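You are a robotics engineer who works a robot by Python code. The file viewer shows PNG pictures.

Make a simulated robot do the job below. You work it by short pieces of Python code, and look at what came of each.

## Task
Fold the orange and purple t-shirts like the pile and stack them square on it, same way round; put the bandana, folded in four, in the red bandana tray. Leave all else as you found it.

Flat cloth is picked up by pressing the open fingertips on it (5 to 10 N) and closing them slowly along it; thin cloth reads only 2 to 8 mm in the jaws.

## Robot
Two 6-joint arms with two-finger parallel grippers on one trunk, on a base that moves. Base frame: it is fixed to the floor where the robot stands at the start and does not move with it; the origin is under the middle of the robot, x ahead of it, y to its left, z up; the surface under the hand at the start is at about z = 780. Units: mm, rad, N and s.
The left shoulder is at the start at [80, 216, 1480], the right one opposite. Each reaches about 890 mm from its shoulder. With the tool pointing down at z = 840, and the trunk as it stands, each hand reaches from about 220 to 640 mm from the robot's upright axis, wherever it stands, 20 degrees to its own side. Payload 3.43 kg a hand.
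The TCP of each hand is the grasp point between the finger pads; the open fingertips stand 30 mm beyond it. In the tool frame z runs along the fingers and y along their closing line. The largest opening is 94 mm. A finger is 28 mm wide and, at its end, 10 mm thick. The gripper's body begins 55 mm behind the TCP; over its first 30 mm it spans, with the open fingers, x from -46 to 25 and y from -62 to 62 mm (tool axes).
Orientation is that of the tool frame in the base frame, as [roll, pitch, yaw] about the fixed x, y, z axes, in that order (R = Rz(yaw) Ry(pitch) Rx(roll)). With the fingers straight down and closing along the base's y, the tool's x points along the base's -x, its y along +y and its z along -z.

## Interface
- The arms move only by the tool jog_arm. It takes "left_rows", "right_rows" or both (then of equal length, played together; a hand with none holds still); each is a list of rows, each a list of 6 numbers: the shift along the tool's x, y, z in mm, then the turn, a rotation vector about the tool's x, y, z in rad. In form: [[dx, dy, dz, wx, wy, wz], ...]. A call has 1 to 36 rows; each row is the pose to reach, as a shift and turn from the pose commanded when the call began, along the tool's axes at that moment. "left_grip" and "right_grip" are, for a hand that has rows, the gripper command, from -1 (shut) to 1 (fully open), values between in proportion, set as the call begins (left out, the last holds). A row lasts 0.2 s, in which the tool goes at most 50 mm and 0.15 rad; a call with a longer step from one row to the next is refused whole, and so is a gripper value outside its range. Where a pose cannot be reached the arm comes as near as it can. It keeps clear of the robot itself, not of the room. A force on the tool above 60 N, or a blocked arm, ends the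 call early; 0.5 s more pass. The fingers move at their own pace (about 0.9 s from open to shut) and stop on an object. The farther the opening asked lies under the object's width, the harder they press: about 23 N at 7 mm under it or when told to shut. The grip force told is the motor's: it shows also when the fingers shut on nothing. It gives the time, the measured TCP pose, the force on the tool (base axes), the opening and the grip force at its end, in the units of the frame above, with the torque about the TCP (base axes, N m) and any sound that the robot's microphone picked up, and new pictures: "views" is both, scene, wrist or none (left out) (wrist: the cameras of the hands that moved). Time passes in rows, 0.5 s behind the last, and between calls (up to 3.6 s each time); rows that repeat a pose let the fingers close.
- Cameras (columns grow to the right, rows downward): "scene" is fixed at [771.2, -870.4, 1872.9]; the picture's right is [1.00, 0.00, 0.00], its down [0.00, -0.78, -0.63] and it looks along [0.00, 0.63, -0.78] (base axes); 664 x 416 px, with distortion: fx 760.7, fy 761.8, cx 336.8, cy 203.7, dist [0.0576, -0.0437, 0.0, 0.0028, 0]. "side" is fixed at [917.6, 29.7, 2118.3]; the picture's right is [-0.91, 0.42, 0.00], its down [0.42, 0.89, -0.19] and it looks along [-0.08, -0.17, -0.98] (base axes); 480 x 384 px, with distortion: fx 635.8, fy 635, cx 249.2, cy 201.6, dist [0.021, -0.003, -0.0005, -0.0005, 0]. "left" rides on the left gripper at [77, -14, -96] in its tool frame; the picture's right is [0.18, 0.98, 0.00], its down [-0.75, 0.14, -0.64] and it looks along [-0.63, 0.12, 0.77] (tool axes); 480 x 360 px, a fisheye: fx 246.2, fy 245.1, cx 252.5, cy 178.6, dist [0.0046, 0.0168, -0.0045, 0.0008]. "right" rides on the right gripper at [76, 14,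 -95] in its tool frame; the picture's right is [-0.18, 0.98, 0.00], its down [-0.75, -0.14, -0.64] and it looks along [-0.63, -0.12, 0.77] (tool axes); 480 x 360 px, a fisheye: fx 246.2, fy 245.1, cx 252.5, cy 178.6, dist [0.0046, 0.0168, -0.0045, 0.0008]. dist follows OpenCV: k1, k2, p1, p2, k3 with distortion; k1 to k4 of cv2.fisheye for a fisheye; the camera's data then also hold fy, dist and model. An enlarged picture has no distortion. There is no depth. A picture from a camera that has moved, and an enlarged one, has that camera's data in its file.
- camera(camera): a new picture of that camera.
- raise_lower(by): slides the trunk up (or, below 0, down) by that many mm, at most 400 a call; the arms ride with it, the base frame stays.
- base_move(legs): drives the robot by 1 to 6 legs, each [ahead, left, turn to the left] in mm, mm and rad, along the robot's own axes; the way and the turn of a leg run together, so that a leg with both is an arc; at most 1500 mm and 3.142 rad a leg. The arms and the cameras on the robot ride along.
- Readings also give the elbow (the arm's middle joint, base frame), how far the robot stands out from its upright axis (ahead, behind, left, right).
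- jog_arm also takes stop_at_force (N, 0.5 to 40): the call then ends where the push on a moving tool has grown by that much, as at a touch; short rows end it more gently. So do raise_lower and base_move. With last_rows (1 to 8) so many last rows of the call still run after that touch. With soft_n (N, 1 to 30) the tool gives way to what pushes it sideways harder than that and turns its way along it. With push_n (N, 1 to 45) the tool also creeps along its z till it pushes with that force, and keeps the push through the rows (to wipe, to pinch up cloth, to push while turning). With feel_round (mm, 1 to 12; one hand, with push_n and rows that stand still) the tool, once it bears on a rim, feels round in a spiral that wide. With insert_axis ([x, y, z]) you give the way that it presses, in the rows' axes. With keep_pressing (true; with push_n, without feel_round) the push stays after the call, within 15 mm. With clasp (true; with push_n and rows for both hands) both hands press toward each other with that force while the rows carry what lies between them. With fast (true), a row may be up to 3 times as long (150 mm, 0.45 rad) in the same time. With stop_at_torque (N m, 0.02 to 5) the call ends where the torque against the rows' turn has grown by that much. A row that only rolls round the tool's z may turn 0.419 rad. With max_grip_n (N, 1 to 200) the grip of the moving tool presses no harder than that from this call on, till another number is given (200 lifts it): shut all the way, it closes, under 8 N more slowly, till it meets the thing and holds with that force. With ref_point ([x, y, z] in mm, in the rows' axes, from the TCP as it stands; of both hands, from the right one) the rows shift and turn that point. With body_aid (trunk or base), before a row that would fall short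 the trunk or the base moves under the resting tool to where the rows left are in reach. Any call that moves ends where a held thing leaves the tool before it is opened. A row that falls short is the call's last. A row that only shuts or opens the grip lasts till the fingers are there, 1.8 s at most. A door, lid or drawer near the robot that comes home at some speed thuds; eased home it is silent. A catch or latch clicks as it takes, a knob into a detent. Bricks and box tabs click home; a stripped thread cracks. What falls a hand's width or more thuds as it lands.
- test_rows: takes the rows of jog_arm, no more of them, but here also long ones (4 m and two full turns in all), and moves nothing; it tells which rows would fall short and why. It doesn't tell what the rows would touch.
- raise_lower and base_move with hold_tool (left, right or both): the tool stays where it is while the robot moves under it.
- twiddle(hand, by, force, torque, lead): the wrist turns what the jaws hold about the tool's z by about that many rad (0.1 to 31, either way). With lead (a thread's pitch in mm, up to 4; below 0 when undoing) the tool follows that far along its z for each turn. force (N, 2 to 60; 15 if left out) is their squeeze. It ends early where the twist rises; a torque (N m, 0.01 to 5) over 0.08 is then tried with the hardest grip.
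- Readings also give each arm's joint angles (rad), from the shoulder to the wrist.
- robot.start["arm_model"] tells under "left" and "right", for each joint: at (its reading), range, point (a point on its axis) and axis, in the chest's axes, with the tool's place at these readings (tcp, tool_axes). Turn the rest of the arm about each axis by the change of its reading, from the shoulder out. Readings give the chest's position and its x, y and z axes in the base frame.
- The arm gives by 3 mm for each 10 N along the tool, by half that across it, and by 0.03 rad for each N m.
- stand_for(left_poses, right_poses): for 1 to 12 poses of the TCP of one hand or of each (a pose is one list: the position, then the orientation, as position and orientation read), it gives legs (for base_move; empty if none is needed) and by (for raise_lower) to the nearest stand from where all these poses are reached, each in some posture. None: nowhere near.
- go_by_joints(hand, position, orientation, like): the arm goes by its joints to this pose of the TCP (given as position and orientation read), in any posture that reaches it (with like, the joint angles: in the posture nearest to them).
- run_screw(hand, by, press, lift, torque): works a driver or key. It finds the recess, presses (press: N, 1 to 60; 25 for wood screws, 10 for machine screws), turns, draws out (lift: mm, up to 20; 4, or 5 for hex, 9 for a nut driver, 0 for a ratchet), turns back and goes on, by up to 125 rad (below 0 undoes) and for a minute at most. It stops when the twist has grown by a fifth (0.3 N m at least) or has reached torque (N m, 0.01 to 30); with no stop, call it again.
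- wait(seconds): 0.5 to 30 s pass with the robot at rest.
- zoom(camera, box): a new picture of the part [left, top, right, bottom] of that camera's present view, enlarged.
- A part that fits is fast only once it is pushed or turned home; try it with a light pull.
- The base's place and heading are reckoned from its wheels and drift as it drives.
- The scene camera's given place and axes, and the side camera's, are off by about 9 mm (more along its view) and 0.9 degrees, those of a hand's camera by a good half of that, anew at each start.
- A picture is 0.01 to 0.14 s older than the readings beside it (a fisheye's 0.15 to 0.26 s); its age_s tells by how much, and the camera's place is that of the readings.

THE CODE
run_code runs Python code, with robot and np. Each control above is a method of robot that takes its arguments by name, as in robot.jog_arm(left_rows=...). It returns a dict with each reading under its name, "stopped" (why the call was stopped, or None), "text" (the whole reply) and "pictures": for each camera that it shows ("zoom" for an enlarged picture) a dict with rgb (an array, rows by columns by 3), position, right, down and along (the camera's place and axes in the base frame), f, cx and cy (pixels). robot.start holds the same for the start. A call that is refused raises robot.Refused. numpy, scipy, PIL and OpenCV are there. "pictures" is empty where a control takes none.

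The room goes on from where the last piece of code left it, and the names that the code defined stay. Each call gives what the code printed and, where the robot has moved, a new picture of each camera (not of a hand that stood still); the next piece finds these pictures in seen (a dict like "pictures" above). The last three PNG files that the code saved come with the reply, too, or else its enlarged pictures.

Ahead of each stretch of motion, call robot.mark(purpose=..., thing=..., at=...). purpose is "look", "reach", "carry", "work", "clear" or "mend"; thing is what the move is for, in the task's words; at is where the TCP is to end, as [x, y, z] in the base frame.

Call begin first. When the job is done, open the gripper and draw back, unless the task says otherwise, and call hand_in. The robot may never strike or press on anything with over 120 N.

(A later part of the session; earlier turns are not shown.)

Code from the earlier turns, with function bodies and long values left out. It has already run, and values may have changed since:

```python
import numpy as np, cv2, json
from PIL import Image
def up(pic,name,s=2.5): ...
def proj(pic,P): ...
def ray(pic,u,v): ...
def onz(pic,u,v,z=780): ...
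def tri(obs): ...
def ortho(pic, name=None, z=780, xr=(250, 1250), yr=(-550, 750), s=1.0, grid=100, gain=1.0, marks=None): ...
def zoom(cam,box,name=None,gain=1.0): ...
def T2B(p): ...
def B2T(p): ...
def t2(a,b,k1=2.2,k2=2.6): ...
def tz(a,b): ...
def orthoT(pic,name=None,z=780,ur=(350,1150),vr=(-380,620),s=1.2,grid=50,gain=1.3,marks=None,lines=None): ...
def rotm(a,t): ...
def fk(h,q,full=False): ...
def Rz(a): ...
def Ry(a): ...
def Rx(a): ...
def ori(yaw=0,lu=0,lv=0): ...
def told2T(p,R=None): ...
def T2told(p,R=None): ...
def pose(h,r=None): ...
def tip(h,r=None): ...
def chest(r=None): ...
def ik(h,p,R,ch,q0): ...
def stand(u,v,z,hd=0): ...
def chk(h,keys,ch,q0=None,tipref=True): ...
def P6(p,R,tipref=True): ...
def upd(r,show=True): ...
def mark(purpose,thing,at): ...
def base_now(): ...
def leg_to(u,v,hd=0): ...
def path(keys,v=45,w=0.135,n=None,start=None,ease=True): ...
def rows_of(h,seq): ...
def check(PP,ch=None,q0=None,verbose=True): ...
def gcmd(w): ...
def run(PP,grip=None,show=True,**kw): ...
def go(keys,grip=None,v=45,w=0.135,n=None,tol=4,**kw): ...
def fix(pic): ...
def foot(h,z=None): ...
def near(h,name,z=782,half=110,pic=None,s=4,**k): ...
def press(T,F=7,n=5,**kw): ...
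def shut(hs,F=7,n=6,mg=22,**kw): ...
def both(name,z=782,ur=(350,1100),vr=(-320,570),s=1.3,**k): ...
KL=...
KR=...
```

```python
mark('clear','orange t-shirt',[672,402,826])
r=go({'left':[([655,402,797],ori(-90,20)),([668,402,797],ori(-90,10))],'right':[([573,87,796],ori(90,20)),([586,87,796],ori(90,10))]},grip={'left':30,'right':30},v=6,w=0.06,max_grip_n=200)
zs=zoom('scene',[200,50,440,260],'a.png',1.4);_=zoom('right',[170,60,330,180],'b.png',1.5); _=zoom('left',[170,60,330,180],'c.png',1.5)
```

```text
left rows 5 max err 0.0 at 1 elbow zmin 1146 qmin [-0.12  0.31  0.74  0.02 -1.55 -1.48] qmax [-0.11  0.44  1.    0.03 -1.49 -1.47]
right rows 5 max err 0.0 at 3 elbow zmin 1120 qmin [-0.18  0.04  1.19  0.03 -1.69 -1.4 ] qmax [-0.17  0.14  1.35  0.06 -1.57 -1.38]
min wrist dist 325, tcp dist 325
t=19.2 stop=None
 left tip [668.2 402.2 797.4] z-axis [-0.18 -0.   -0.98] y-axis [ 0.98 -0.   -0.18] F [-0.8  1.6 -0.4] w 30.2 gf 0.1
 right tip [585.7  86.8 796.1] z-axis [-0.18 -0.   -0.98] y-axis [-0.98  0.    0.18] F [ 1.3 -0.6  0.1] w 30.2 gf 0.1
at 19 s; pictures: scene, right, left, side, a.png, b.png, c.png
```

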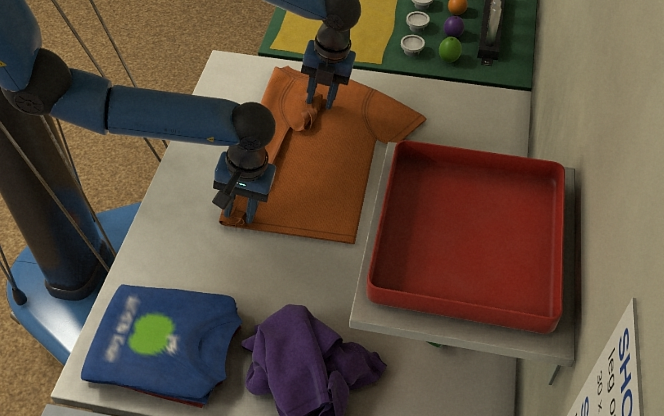

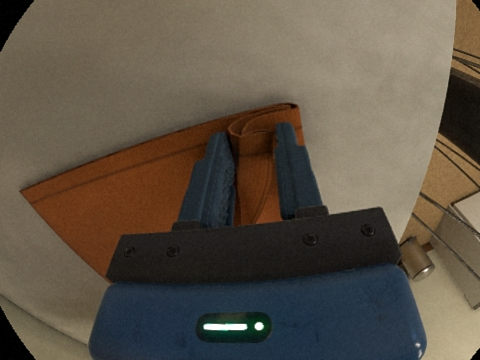

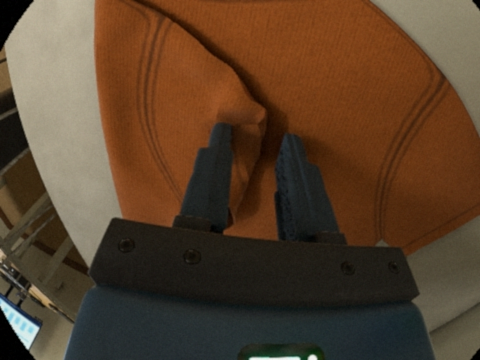

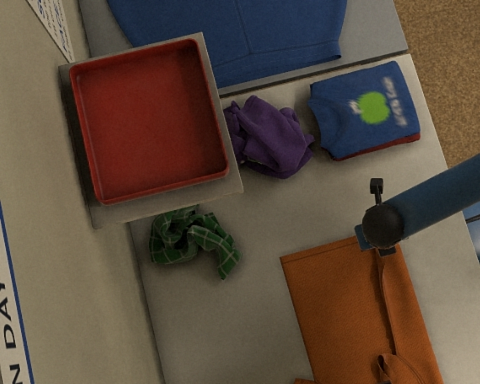

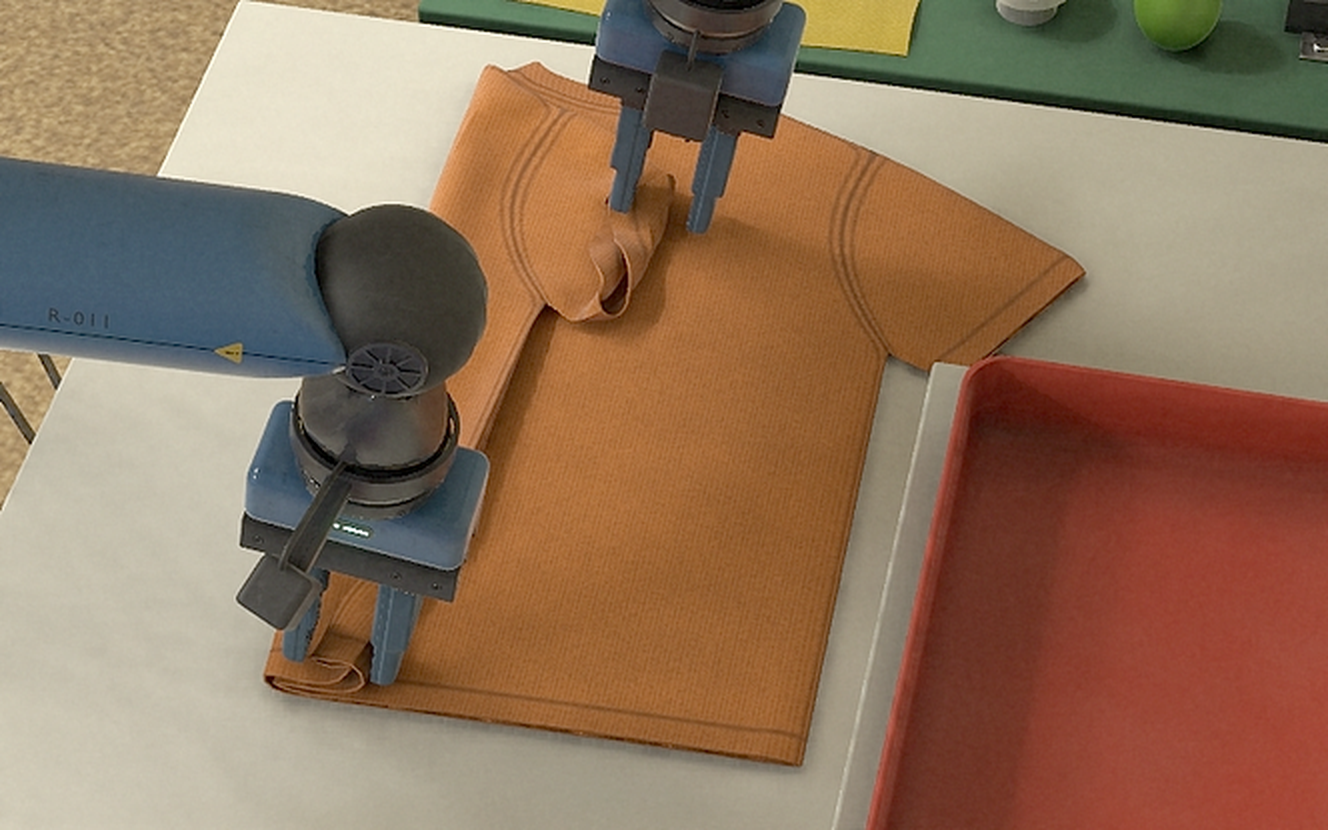

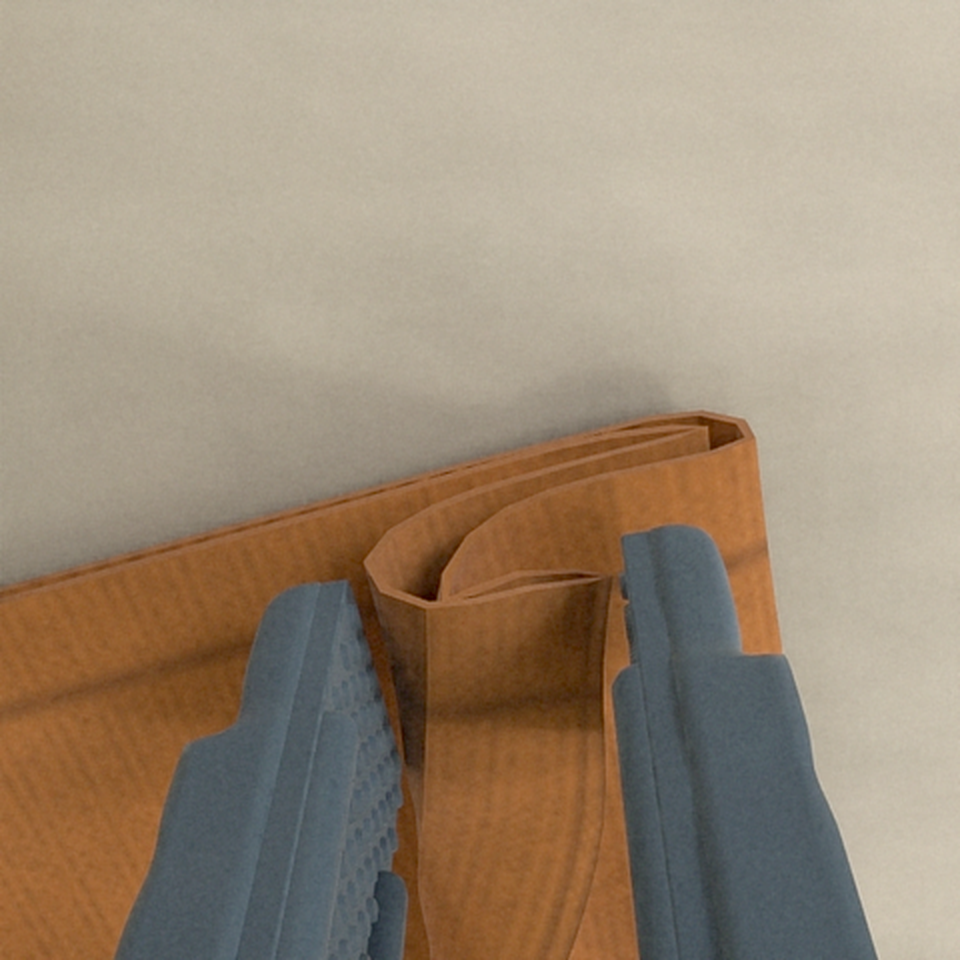

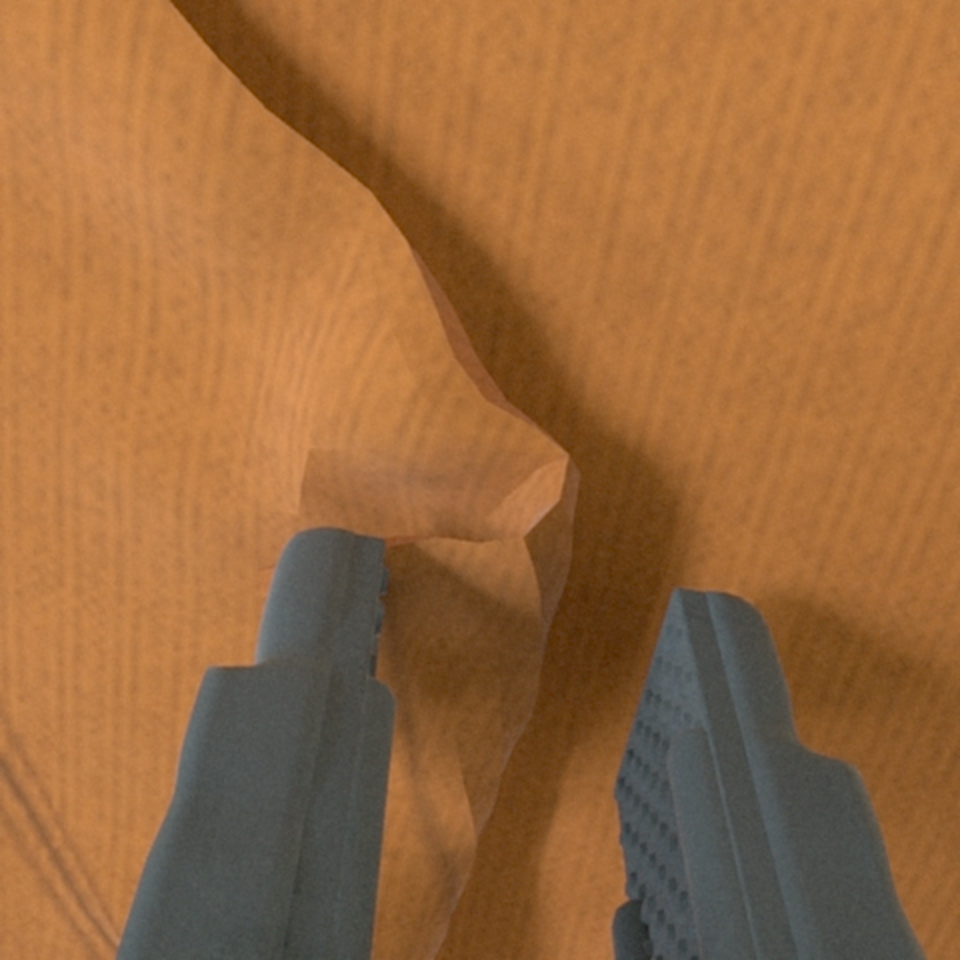

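```python
mark('work','orange t-shirt',[800,402,935])
r=go({'left':[([680,402,791],ori(-90,2)),([745,402,792],ori(-90,-3)),([790,400,950],ori(-90,-12))],'right':[([600,87,794],ori(90,2)),([660,87,793],ori(90,-3)),([730,88,950],ori(90,-3))]},v=[14,18,45])
zs=zoom('scene',[200,50,440,260],'a.png',1.4);_=zoom('side',[270,215,460,384],'b.png',1.4)
```

```text
left rows 12 max err 0.0 at 2 elbow zmin 1137 qmin [-0.12  0.24  0.85 -0.02 -1.57 -1.47] qmax [-0.11  0.41  1.44  0.01 -1.19 -1.46]
right rows 12 max err 0.0 at 6 elbow zmin 1117 qmin [-0.19 -0.01  1.26 -0.01 -1.77 -1.42] qmax [-0.15  0.27  1.56  0.02 -1.33 -1.37]
min wrist dist 313, tcp dist 317
t=22.7 stop=None
 left tip [790.2 400.4 948.9] z-axis [ 0.21 -0.   -0.98] y-axis [ 0.98 -0.    0.21] F [ 1.1 -1.   0.5] w 30.2 gf 0.0
 right tip [730.4  87.2 949.4] z-axis [ 0.05 -0.   -1.  ] y-axis [-1.    0.   -0.05] F [-1.6 -0.9  0.8] w 30.2 gf 0.0
at 23 s; pictures: scene, right, left, side, a.png, b.png
```

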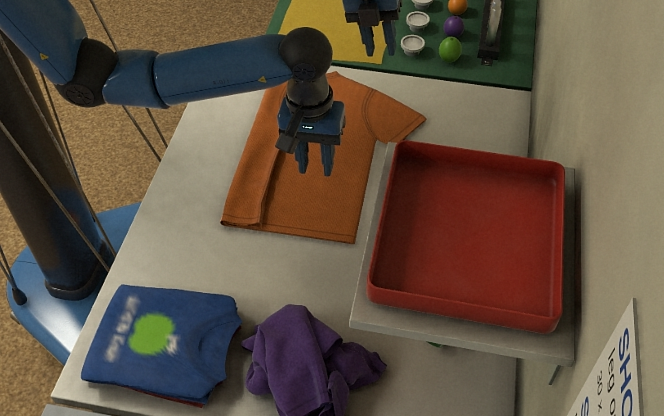

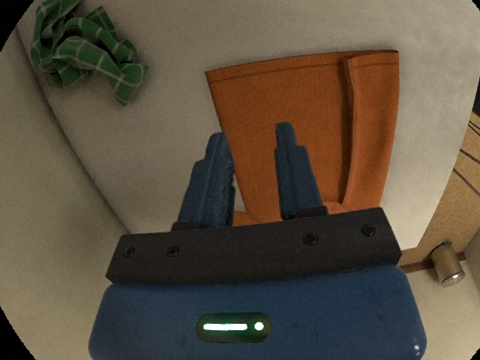

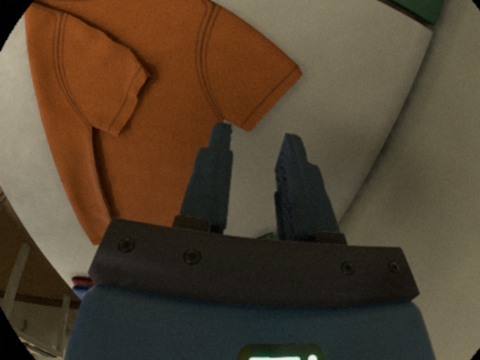

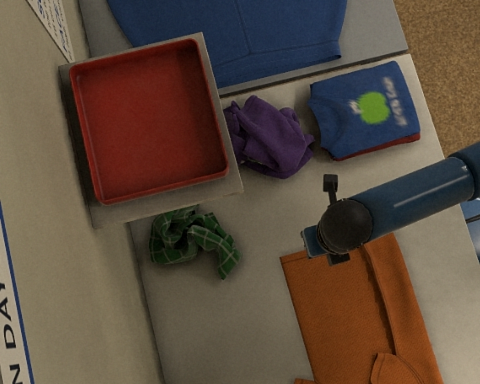

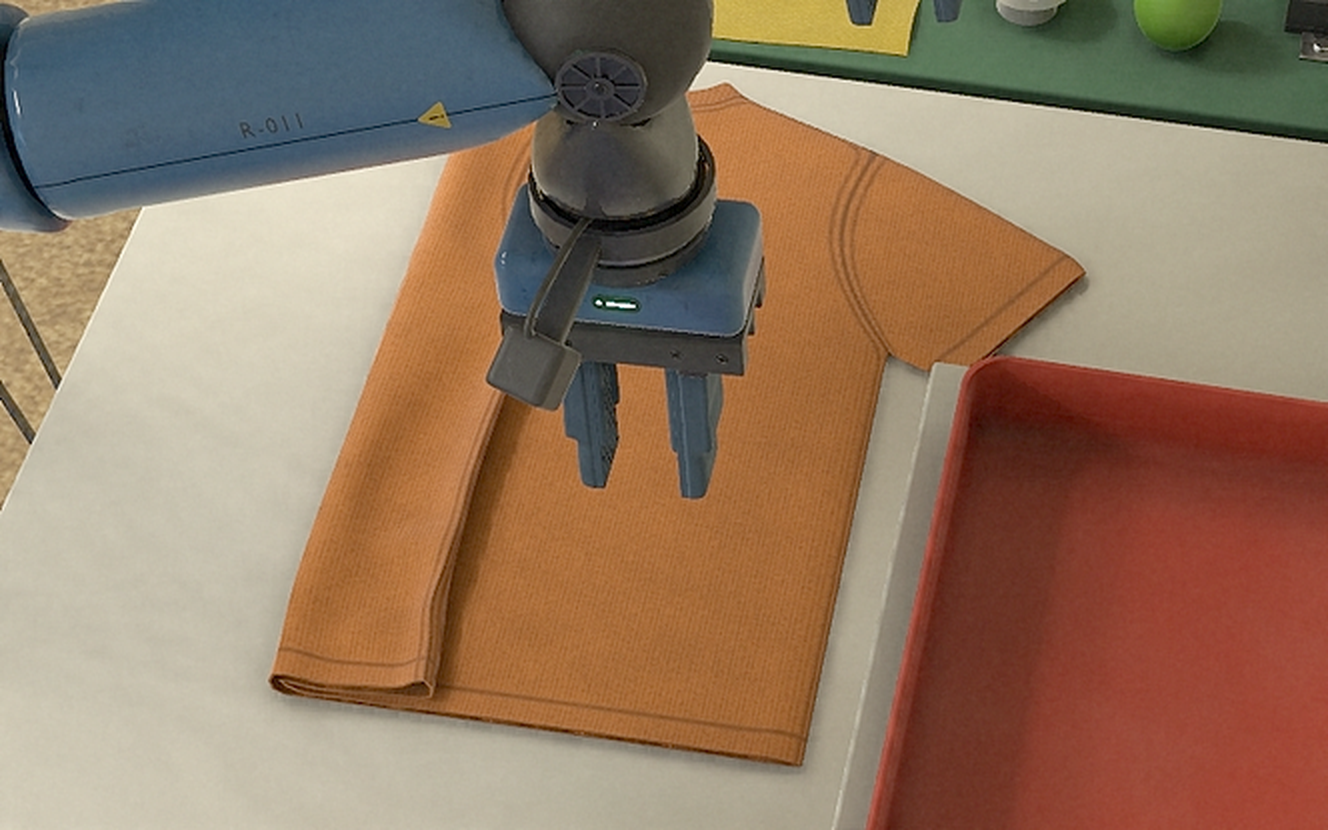

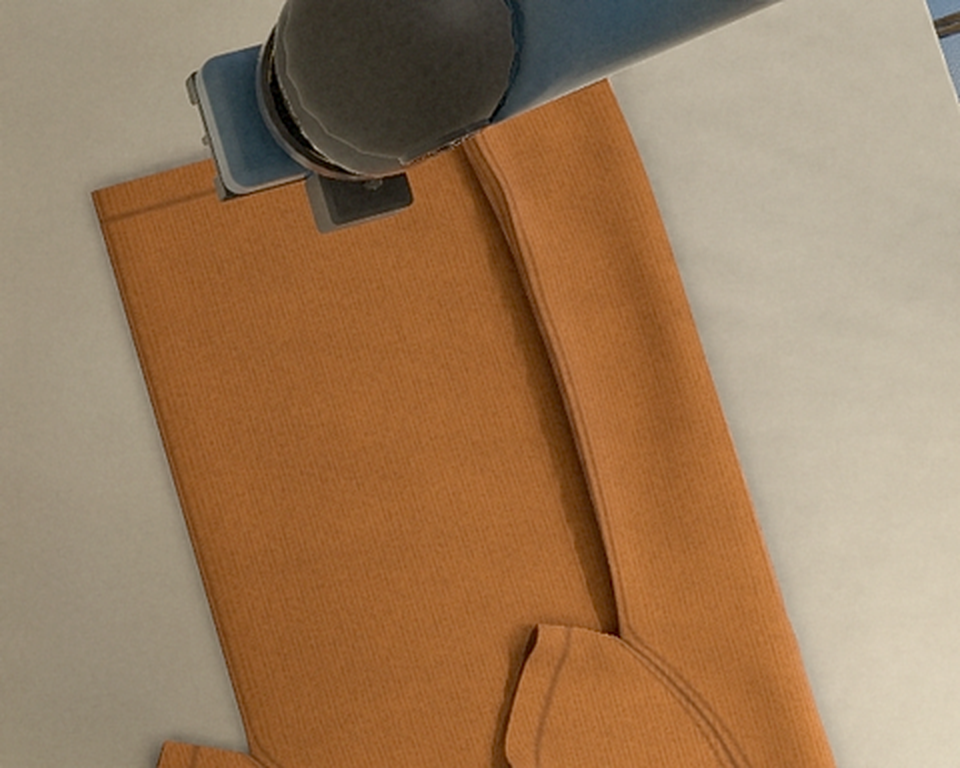

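```python
mark('reach','orange t-shirt',[858,400,815])
r=upd(robot.raise_lower(by=-135))
r=go({'left':[([858,400,792],ori(-90))],'right':[([772,87,792],ori(90))]},grip={'left':40,'right':40},v=25)
near('left','a.png'); near('right','b.png')
```

```text
t=24.9 stop=None
 left tip [790.5 400.1 814.9] z-axis [ 0.21 -0.   -0.98] y-axis [ 0.98 -0.    0.21] F [ 0.2 -1.8  1.7] w 30.2 gf 0.1
 right tip [730.2  86.8 815.4] z-axis [ 0.05 -0.   -1.  ] y-axis [-1.    0.   -0.05] F [ 0.9 -0.3  0. ] w 30.2 gf 0.1
left rows 5 max err 0.0 at 4 elbow zmin 1022 qmin [-0.11  0.38  0.62 -0.02 -1.57 -1.49] qmax [-0.09  0.79  1.37  0.   -1.41 -1.48]
right rows 5 max err 0.0 at 3 elbow zmin 1008 qmin [-0.14  0.29  1.26 -0.01 -1.77 -1.43] qmax [-0.13  0.42  1.52  0.   -1.68 -1.42]
min wrist dist 316, tcp dist 319
t=26.8 stop=None
 left tip [857.6 399.8 790.7] z-axis [-0. -0. -1.] y-axis [ 1.  0. -0.] F [ 0.4 -0.6  0.4] w 40.0 gf 0.0
 right tip [771.7  86.9 791.1] z-axis [ 0.  0. -1.] y-axis [-1.  0. -0.] F [-0.4 -1.3  1.4] w 40.3 gf 0.2
at 27 s; pictures: scene, right, left, side, a.png, b.png
```

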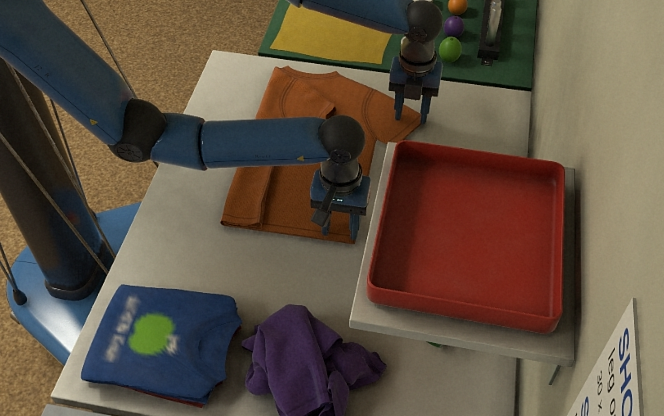

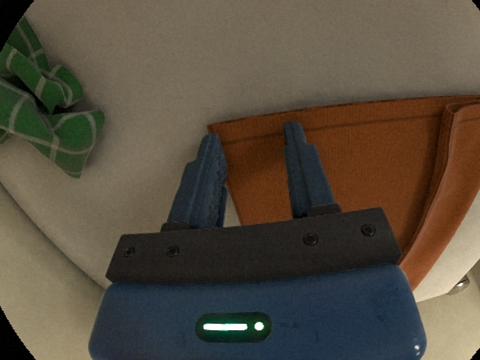

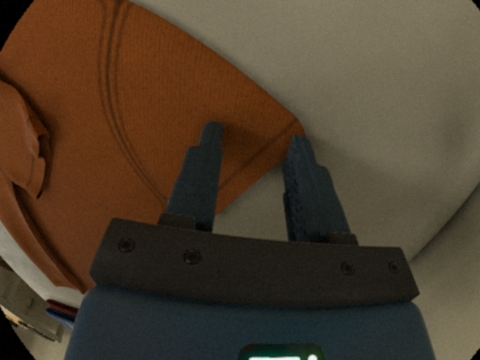

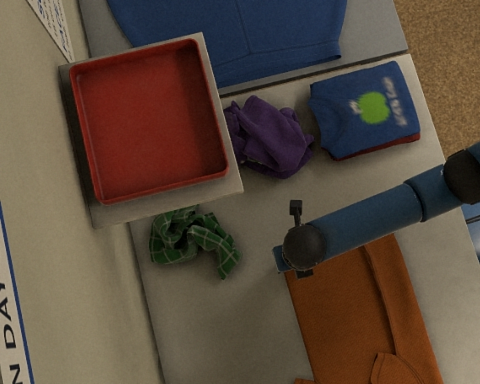

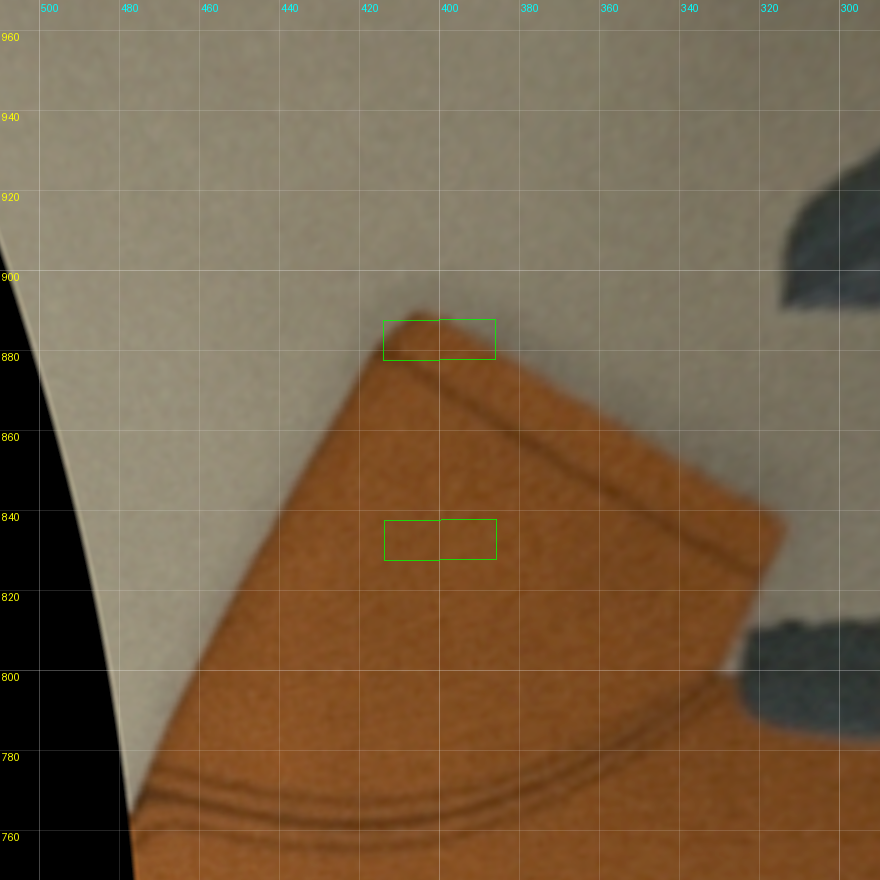

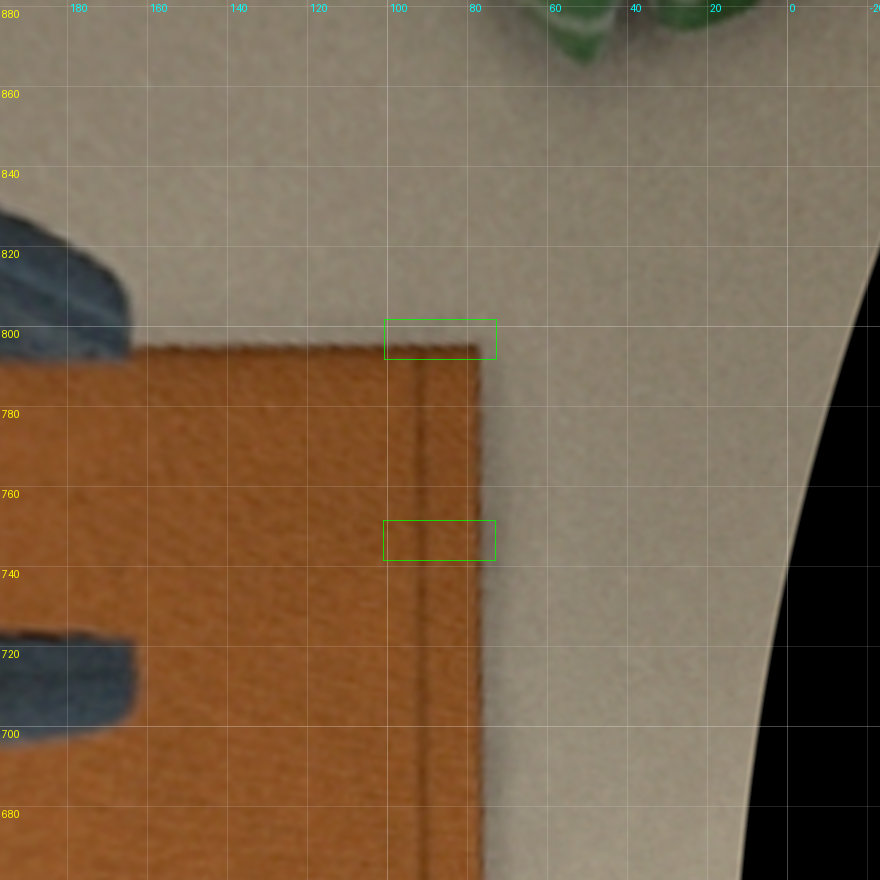

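```python
mark('reach','orange t-shirt',[856,402,812])
r=press({'left':[856,402,785],'right':[770,88,785]},n=4)
r=shut(['left','right'],n=5)
for c in('scene','side','left','right'): seen[c]=robot.camera(camera=c)['pictures'][c]
both('c.png',ur=(400,950),vr=(0,560),s=2.1)
```

```text
t=27.8 stop=None
 left tip [856.8 400.9 782.8] z-axis [ 0. -0. -1.] y-axis [1. 0. 0.] F [ 0.7 -2.9  6.9] w 40.0 gf 0.0
 right tip [769.4  88.2 782.4] z-axis [ 0.01  0.   -1.  ] y-axis [-1.    0.   -0.01] F [1.3 0.7 8.5] w 40.3 gf 0.0
t=34.0 stop=None
 left tip [856.7 401.1 782.9] z-axis [ 0.  0. -1.] y-axis [1. 0. 0.] F [ 1.6 -0.9  6.9] w 4.0 gf 23.1
 right tip [769.7  88.8 782.5] z-axis [ 0.01  0.   -1.  ] y-axis [-1.    0.   -0.01] F [0.7 0.3 6.6] w 4.3 gf 8.0
at 34 s; pictures: scene, right, left, side, c.png
```

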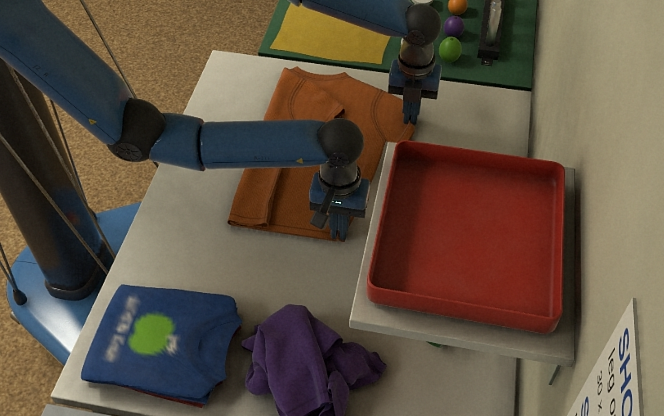

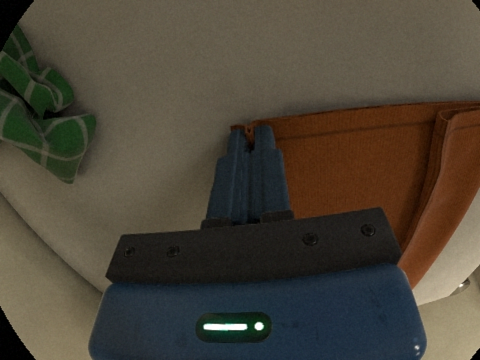

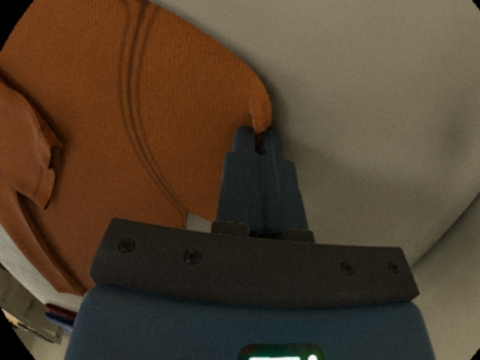

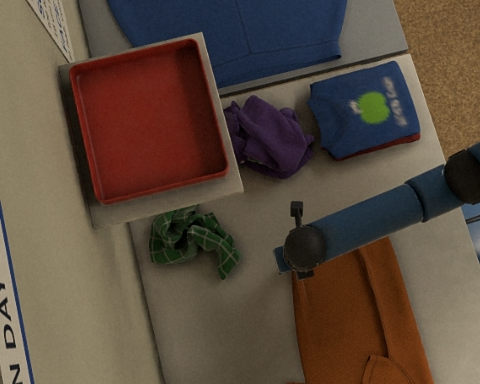

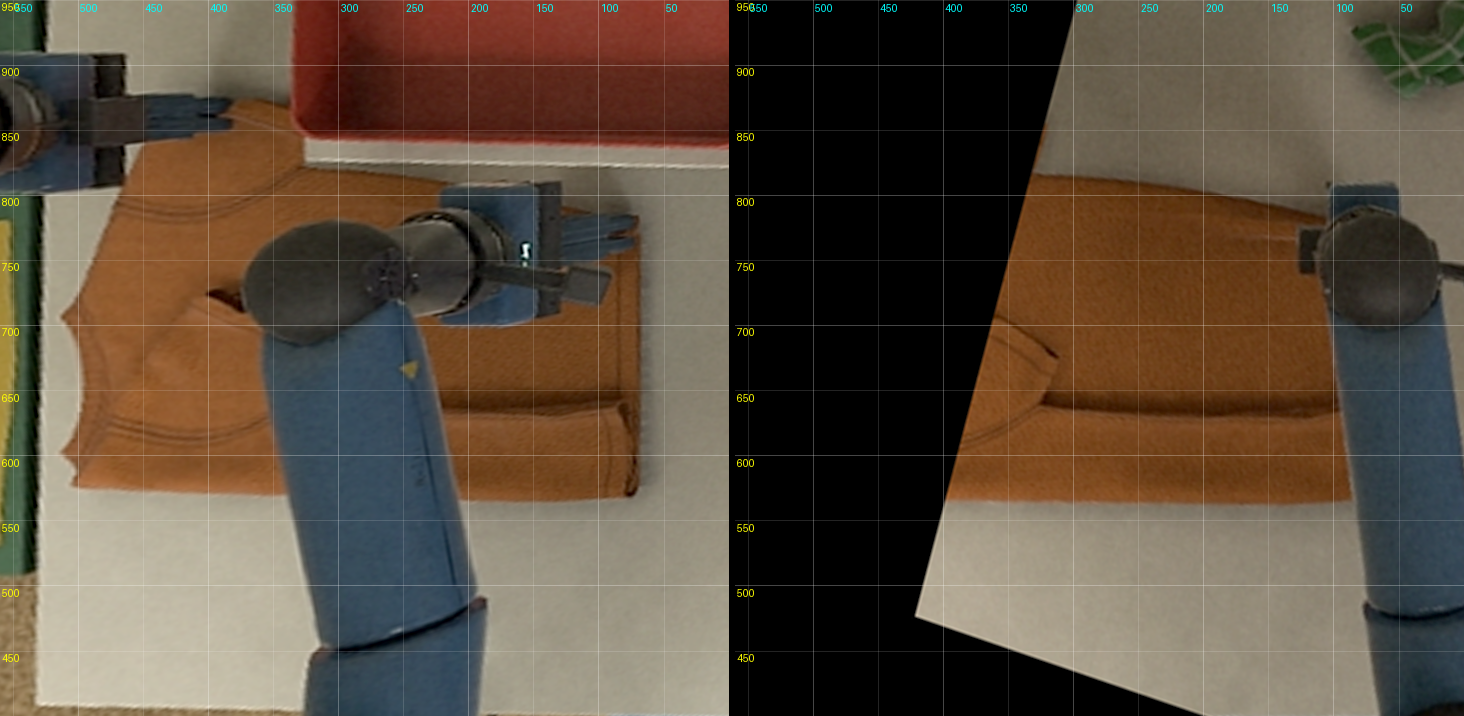

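```python
mark('work','orange t-shirt',[614,401,824])
KL=[([812,401,835],ori(-90,-6)),([730,401,885],ori(-90,-20)),([662,401,848],ori(-90,-32)),([632,401,800],ori(-90,-38))]
KR=[([752,89,802],ori(90,-6)),([720,89,826],ori(90,-20)),([712,89,815],ori(90,-32)),([718,89,797],ori(90,-38))]
r=go({'left':KL,'right':KR},v=24)
for c in('scene','side'): seen[c]=robot.camera(camera=c)['pictures'][c]
both('c.png',ur=(400,950),vr=(0,560),s=2.1); zs=zoom('scene',[200,50,440,260],'a.png',1.4)
```

```text
left rows 15 max err 0.0 at 4 elbow zmin 981 qmin [-0.23 -0.37  0.73 -0.16 -1.74 -1.48] qmax [-0.09  0.73  2.1  -0.   -1.02 -1.32]
right rows 15 max err 0.0 at 5 elbow zmin 981 qmin [-0.22 -0.13  1.27 -0.16 -1.67 -1.43] qmax [-0.13  0.4   1.88 -0.   -1.05 -1.3 ]
min wrist dist 317, tcp dist 317
t=37.3 stop=None
 left tip [630.3 400.9 797.1] z-axis [ 0.61 -0.   -0.79] y-axis [0.79 0.   0.61] F [ 2.6 -2.3  1.4] w 4.0 gf 23.4
 right tip [718.1  89.1 794.1] z-axis [ 0.61  0.   -0.79] y-axis [-0.79  0.   -0.61] F [2.2 0.6 4.3] w 4.3 gf 7.6
at 37 s; pictures: scene, right, left, side, c.png, a.png
```

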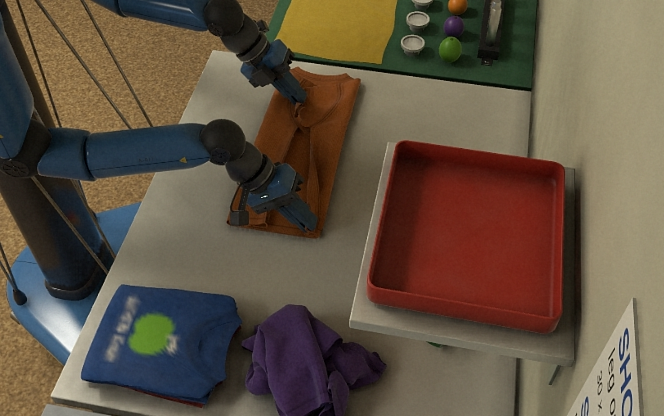

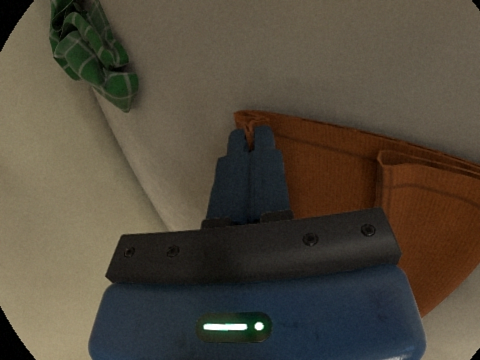

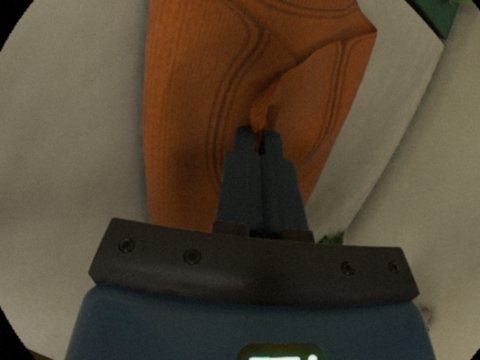

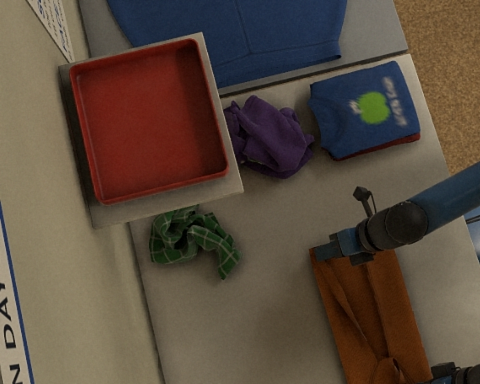

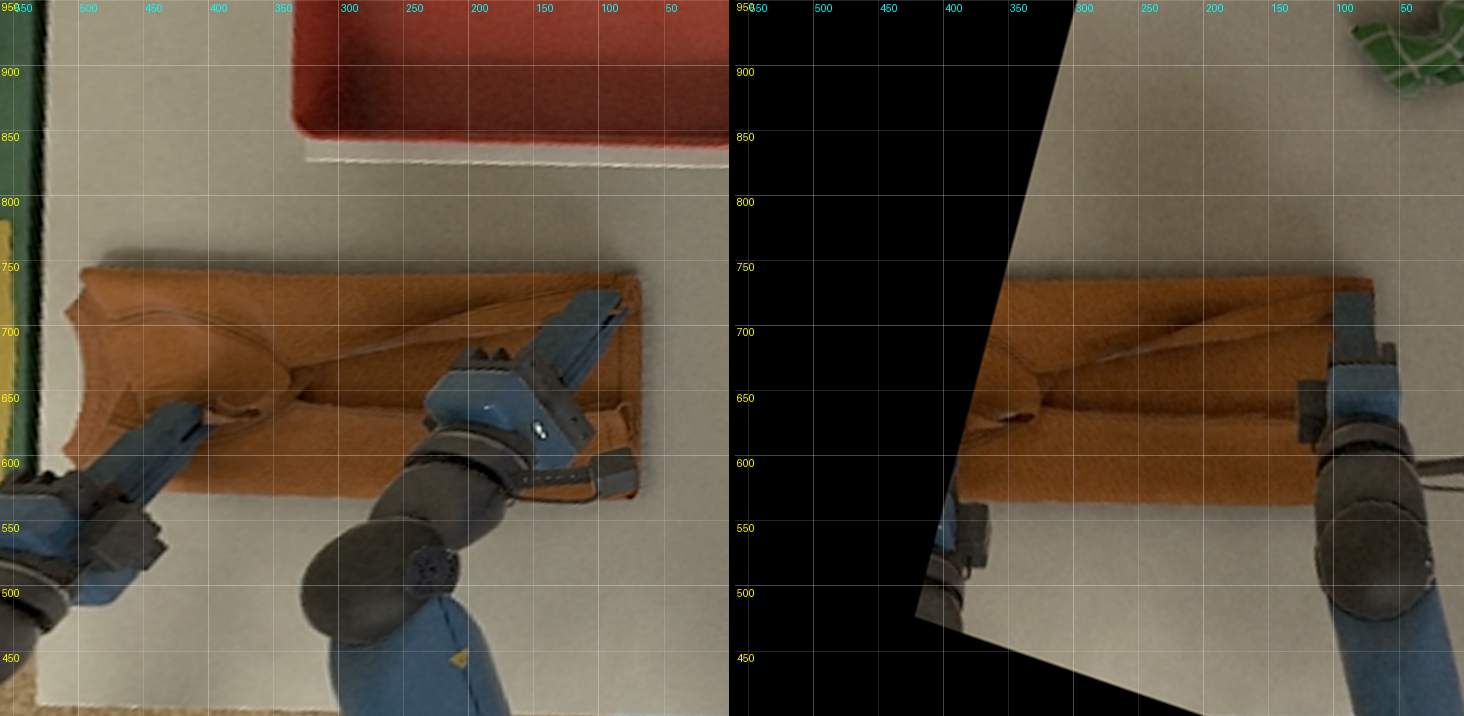

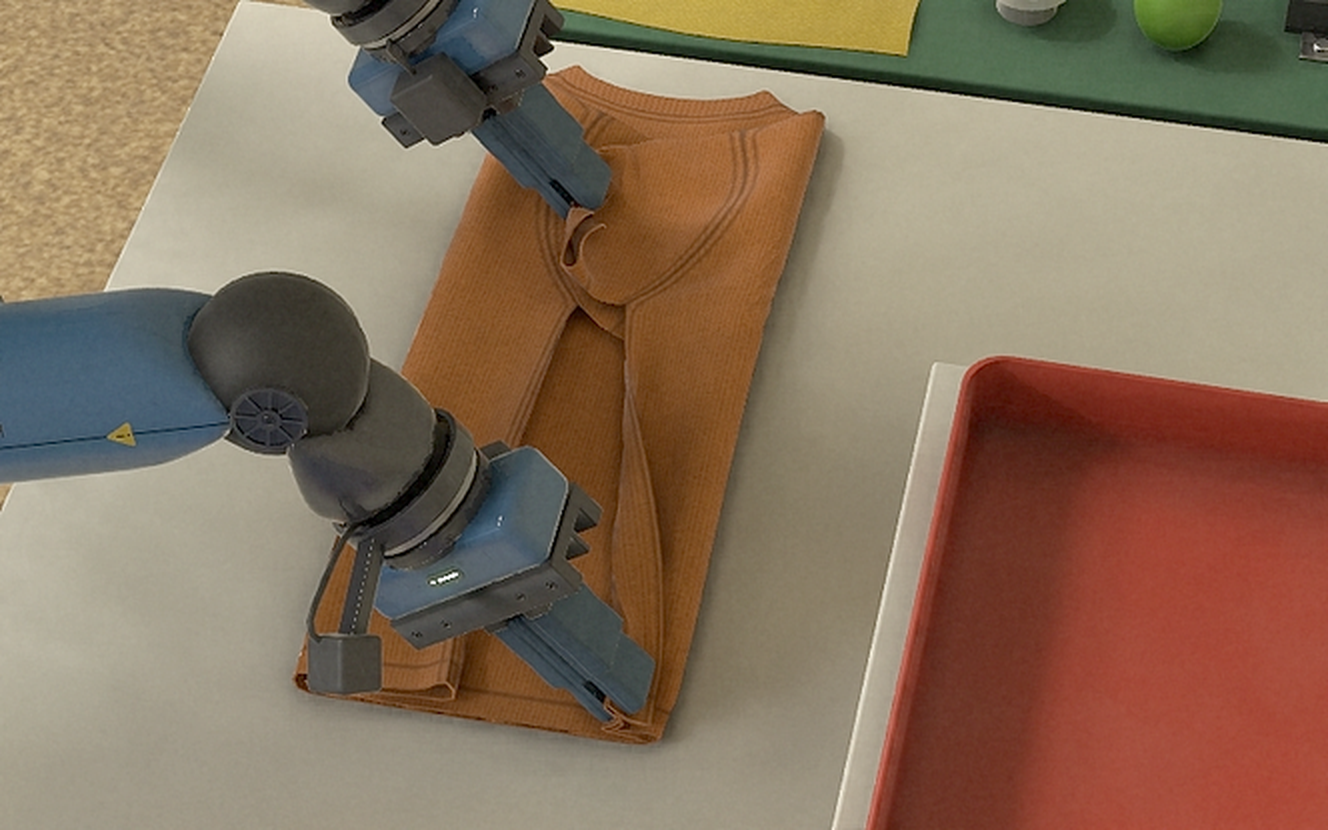

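```python
mark('clear','orange t-shirt',[590,415,850])
KL=[([627,401,803],ori(-90,-28)),([612,401,797],ori(-90,-4)),([552,401,796],ori(-90,6)),([585,415,835],ori(-90,0))]
KR=[([715,89,801],ori(90,-28)),([700,89,794],ori(90,-4)),([650,89,794],ori(90,10)),([645,100,835],ori(90,0))]
r=go({'left':KL,'right':KR},grip={'left':26,'right':26},v=[6,12,18,35],w=0.11,max_grip_n=200)
for c in('scene','side'): seen[c]=robot.camera(camera=c)['pictures'][c]
both('c.png',ur=(400,950),vr=(0,560),s=2.1); zs=zoom('scene',[200,50,440,260],'a.png',1.4)
```

```text
left rows 12 max err 0.0 at 11 elbow zmin 980 qmin [-0.22 -0.35  1.9  -0.13 -1.97 -1.46] qmax [-0.12 -0.06  2.05  0.02 -1.09 -1.34]
right rows 12 max err 0.0 at 7 elbow zmin 980 qmin [-0.21 -0.11  1.58 -0.14 -1.96 -1.4 ] qmax [-0.16  0.2   1.86  0.03 -1.12 -1.32]
min wrist dist 321, tcp dist 321
t=40.3 stop=None
 left tip [585.2 415.9 835.3] z-axis [-0.01  0.   -1.  ] y-axis [ 1.   -0.   -0.01] F [-0.5 -1.6  1.7] w 25.9 gf 0.0
 right tip [644.4  99.5 835.2] z-axis [-0. -0. -1.] y-axis [-1.  0.  0.] F [ 1.6 -0.8  0.4] w 26.3 gf 0.1
at 40 s; pictures: scene, right, left, side, c.png, a.png
```

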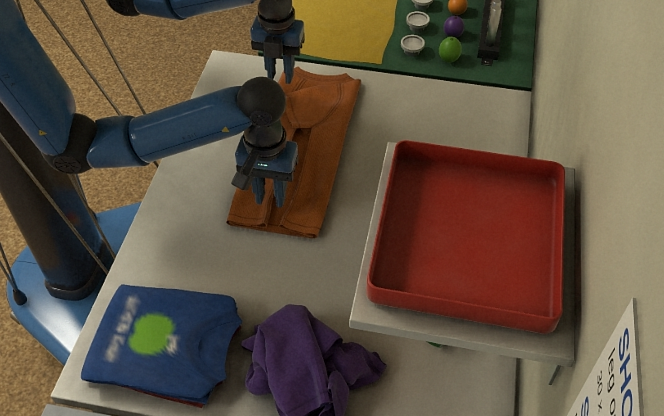

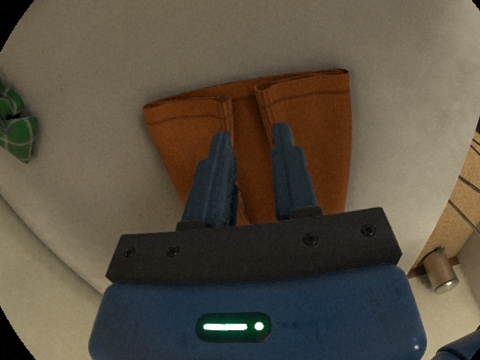

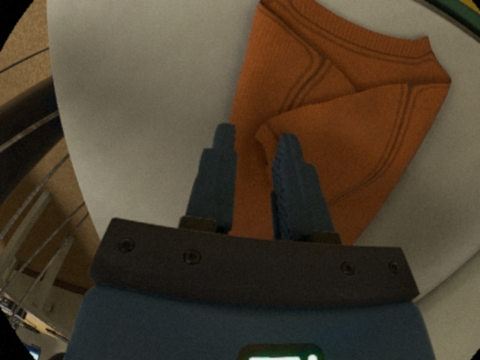

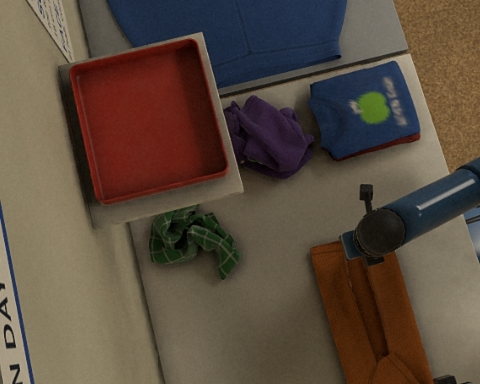

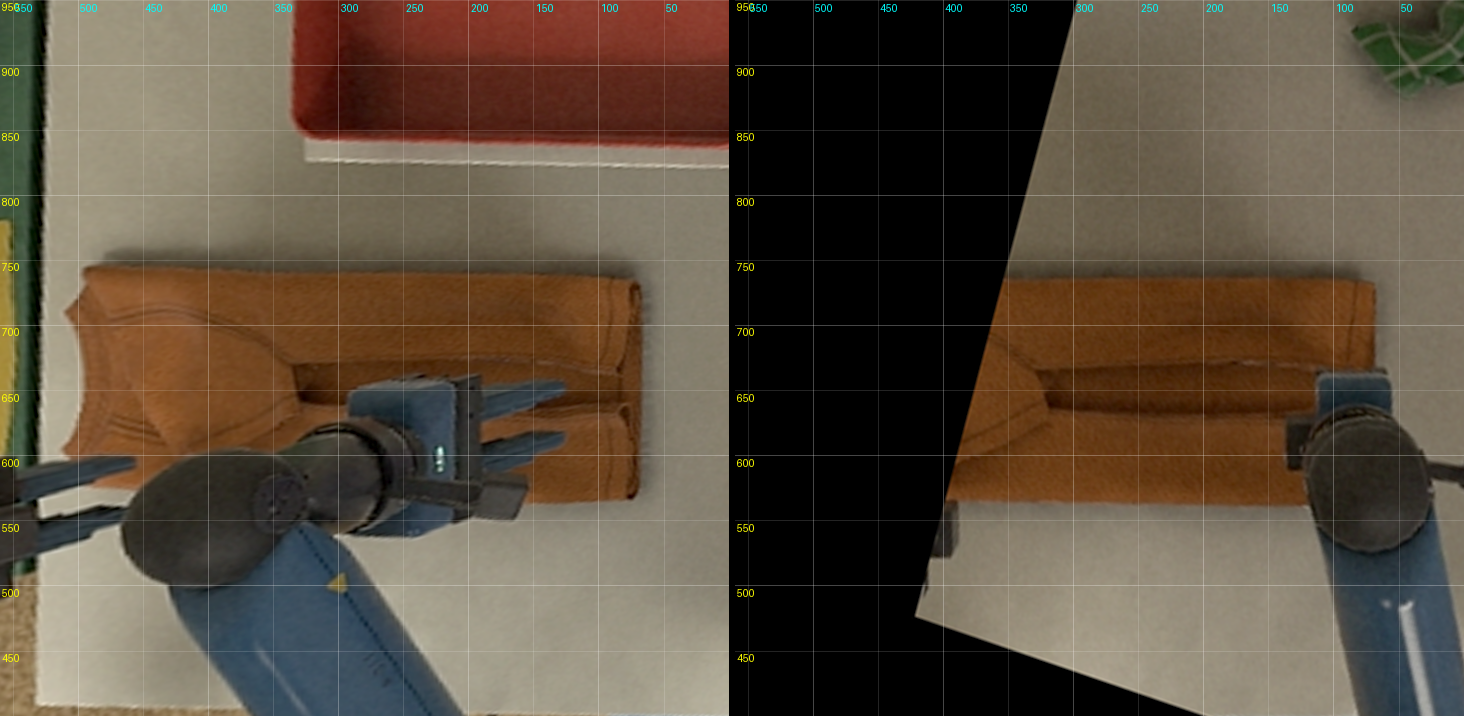

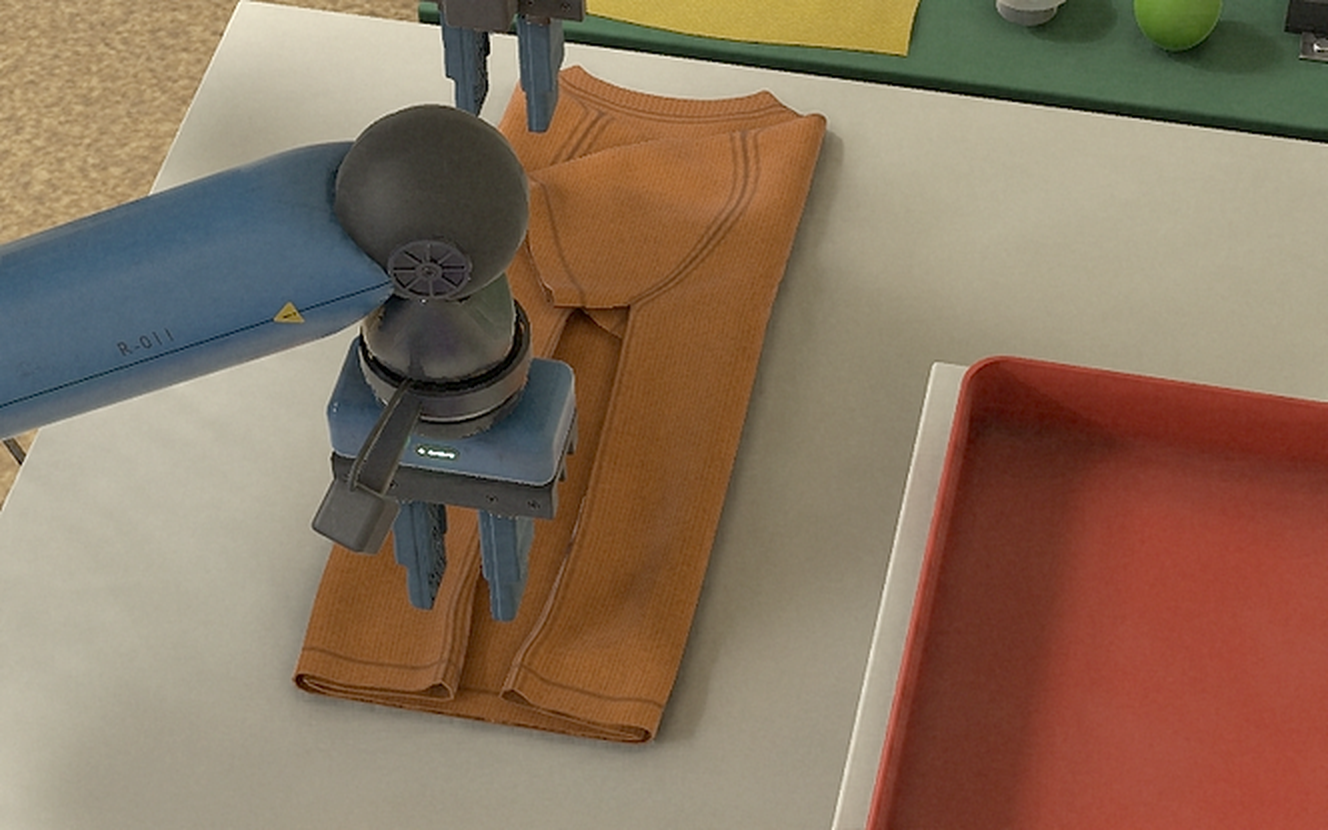

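```python
def rot_path(c0,c1,offs,yaws,ang,N,z):
    PP={h:[] for h in offs}
    wt=np.ones(N); wt[0]=wt[-1]=0.5; ss=np.cumsum(wt)/wt.sum()
    for s in ss:
        c=np.array(c0)+(np.array(c1)-c0)*s
        for h in offs:
            o=Rz(ang*s)@np.r_[offs[h],0]
            PP[h].append((np.array([c[0]+o[0],c[1]+o[1],z[h]+30]),ori(yaws[h]+ang*s)))
    return PP
PP=rot_path((650,290),(624,245),{'left':(0,150),'right':(0,-175)},{'left':-90,'right':90},90,16,{'left':790,'right':790})
bad,res=check(PP)
r=robot.test_rows(**{h+'_rows':rows_of(h,s) for h,s in PP.items()}); print(r['text'])
def segd(a,b,c,d):
    A=a+np.linspace(0,1,25)[:,None]*(b-a); B=c+np.linspace(0,1,25)[:,None]*(d-c)
    return np.linalg.norm(A[:,None]-B[None],axis=2).min()
def armgap(PP,res):
    g=[]
    for i in range(len(PP['left'])):
        S_={h:[(res[h][2][i],res[h][1][i]),(res[h][1][i],PP[h][i][0]-55*PP[h][i][1][:,2])] for h in PP}
        g.append(min(segd(*a,*b) for a in S_['left'] for b in S_['right']))
    return np.round(g)
print(armgap(PP,res))
```

```text
left rows 16 max err 0.0 at 11 elbow zmin 980 qmin [-0.8  -0.26  1.77  0.   -1.83 -1.49] qmax [-0.04  0.05  2.07  0.   -1.81  0.79]
right rows 16 max err 0.0 at 15 elbow zmin 989 qmin [-0.4   0.11  0.81  0.   -1.8  -2.73] qmax [-0.21  0.68  1.69  0.   -1.49 -1.38]
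min wrist dist 325, tcp dist 325
every row is in reach
[325. 325. 325. 322. 315. 306. 294. 280. 264. 247. 229. 209. 190. 170.
 151. 142.]
at 40 s; pictures: scene, side
```

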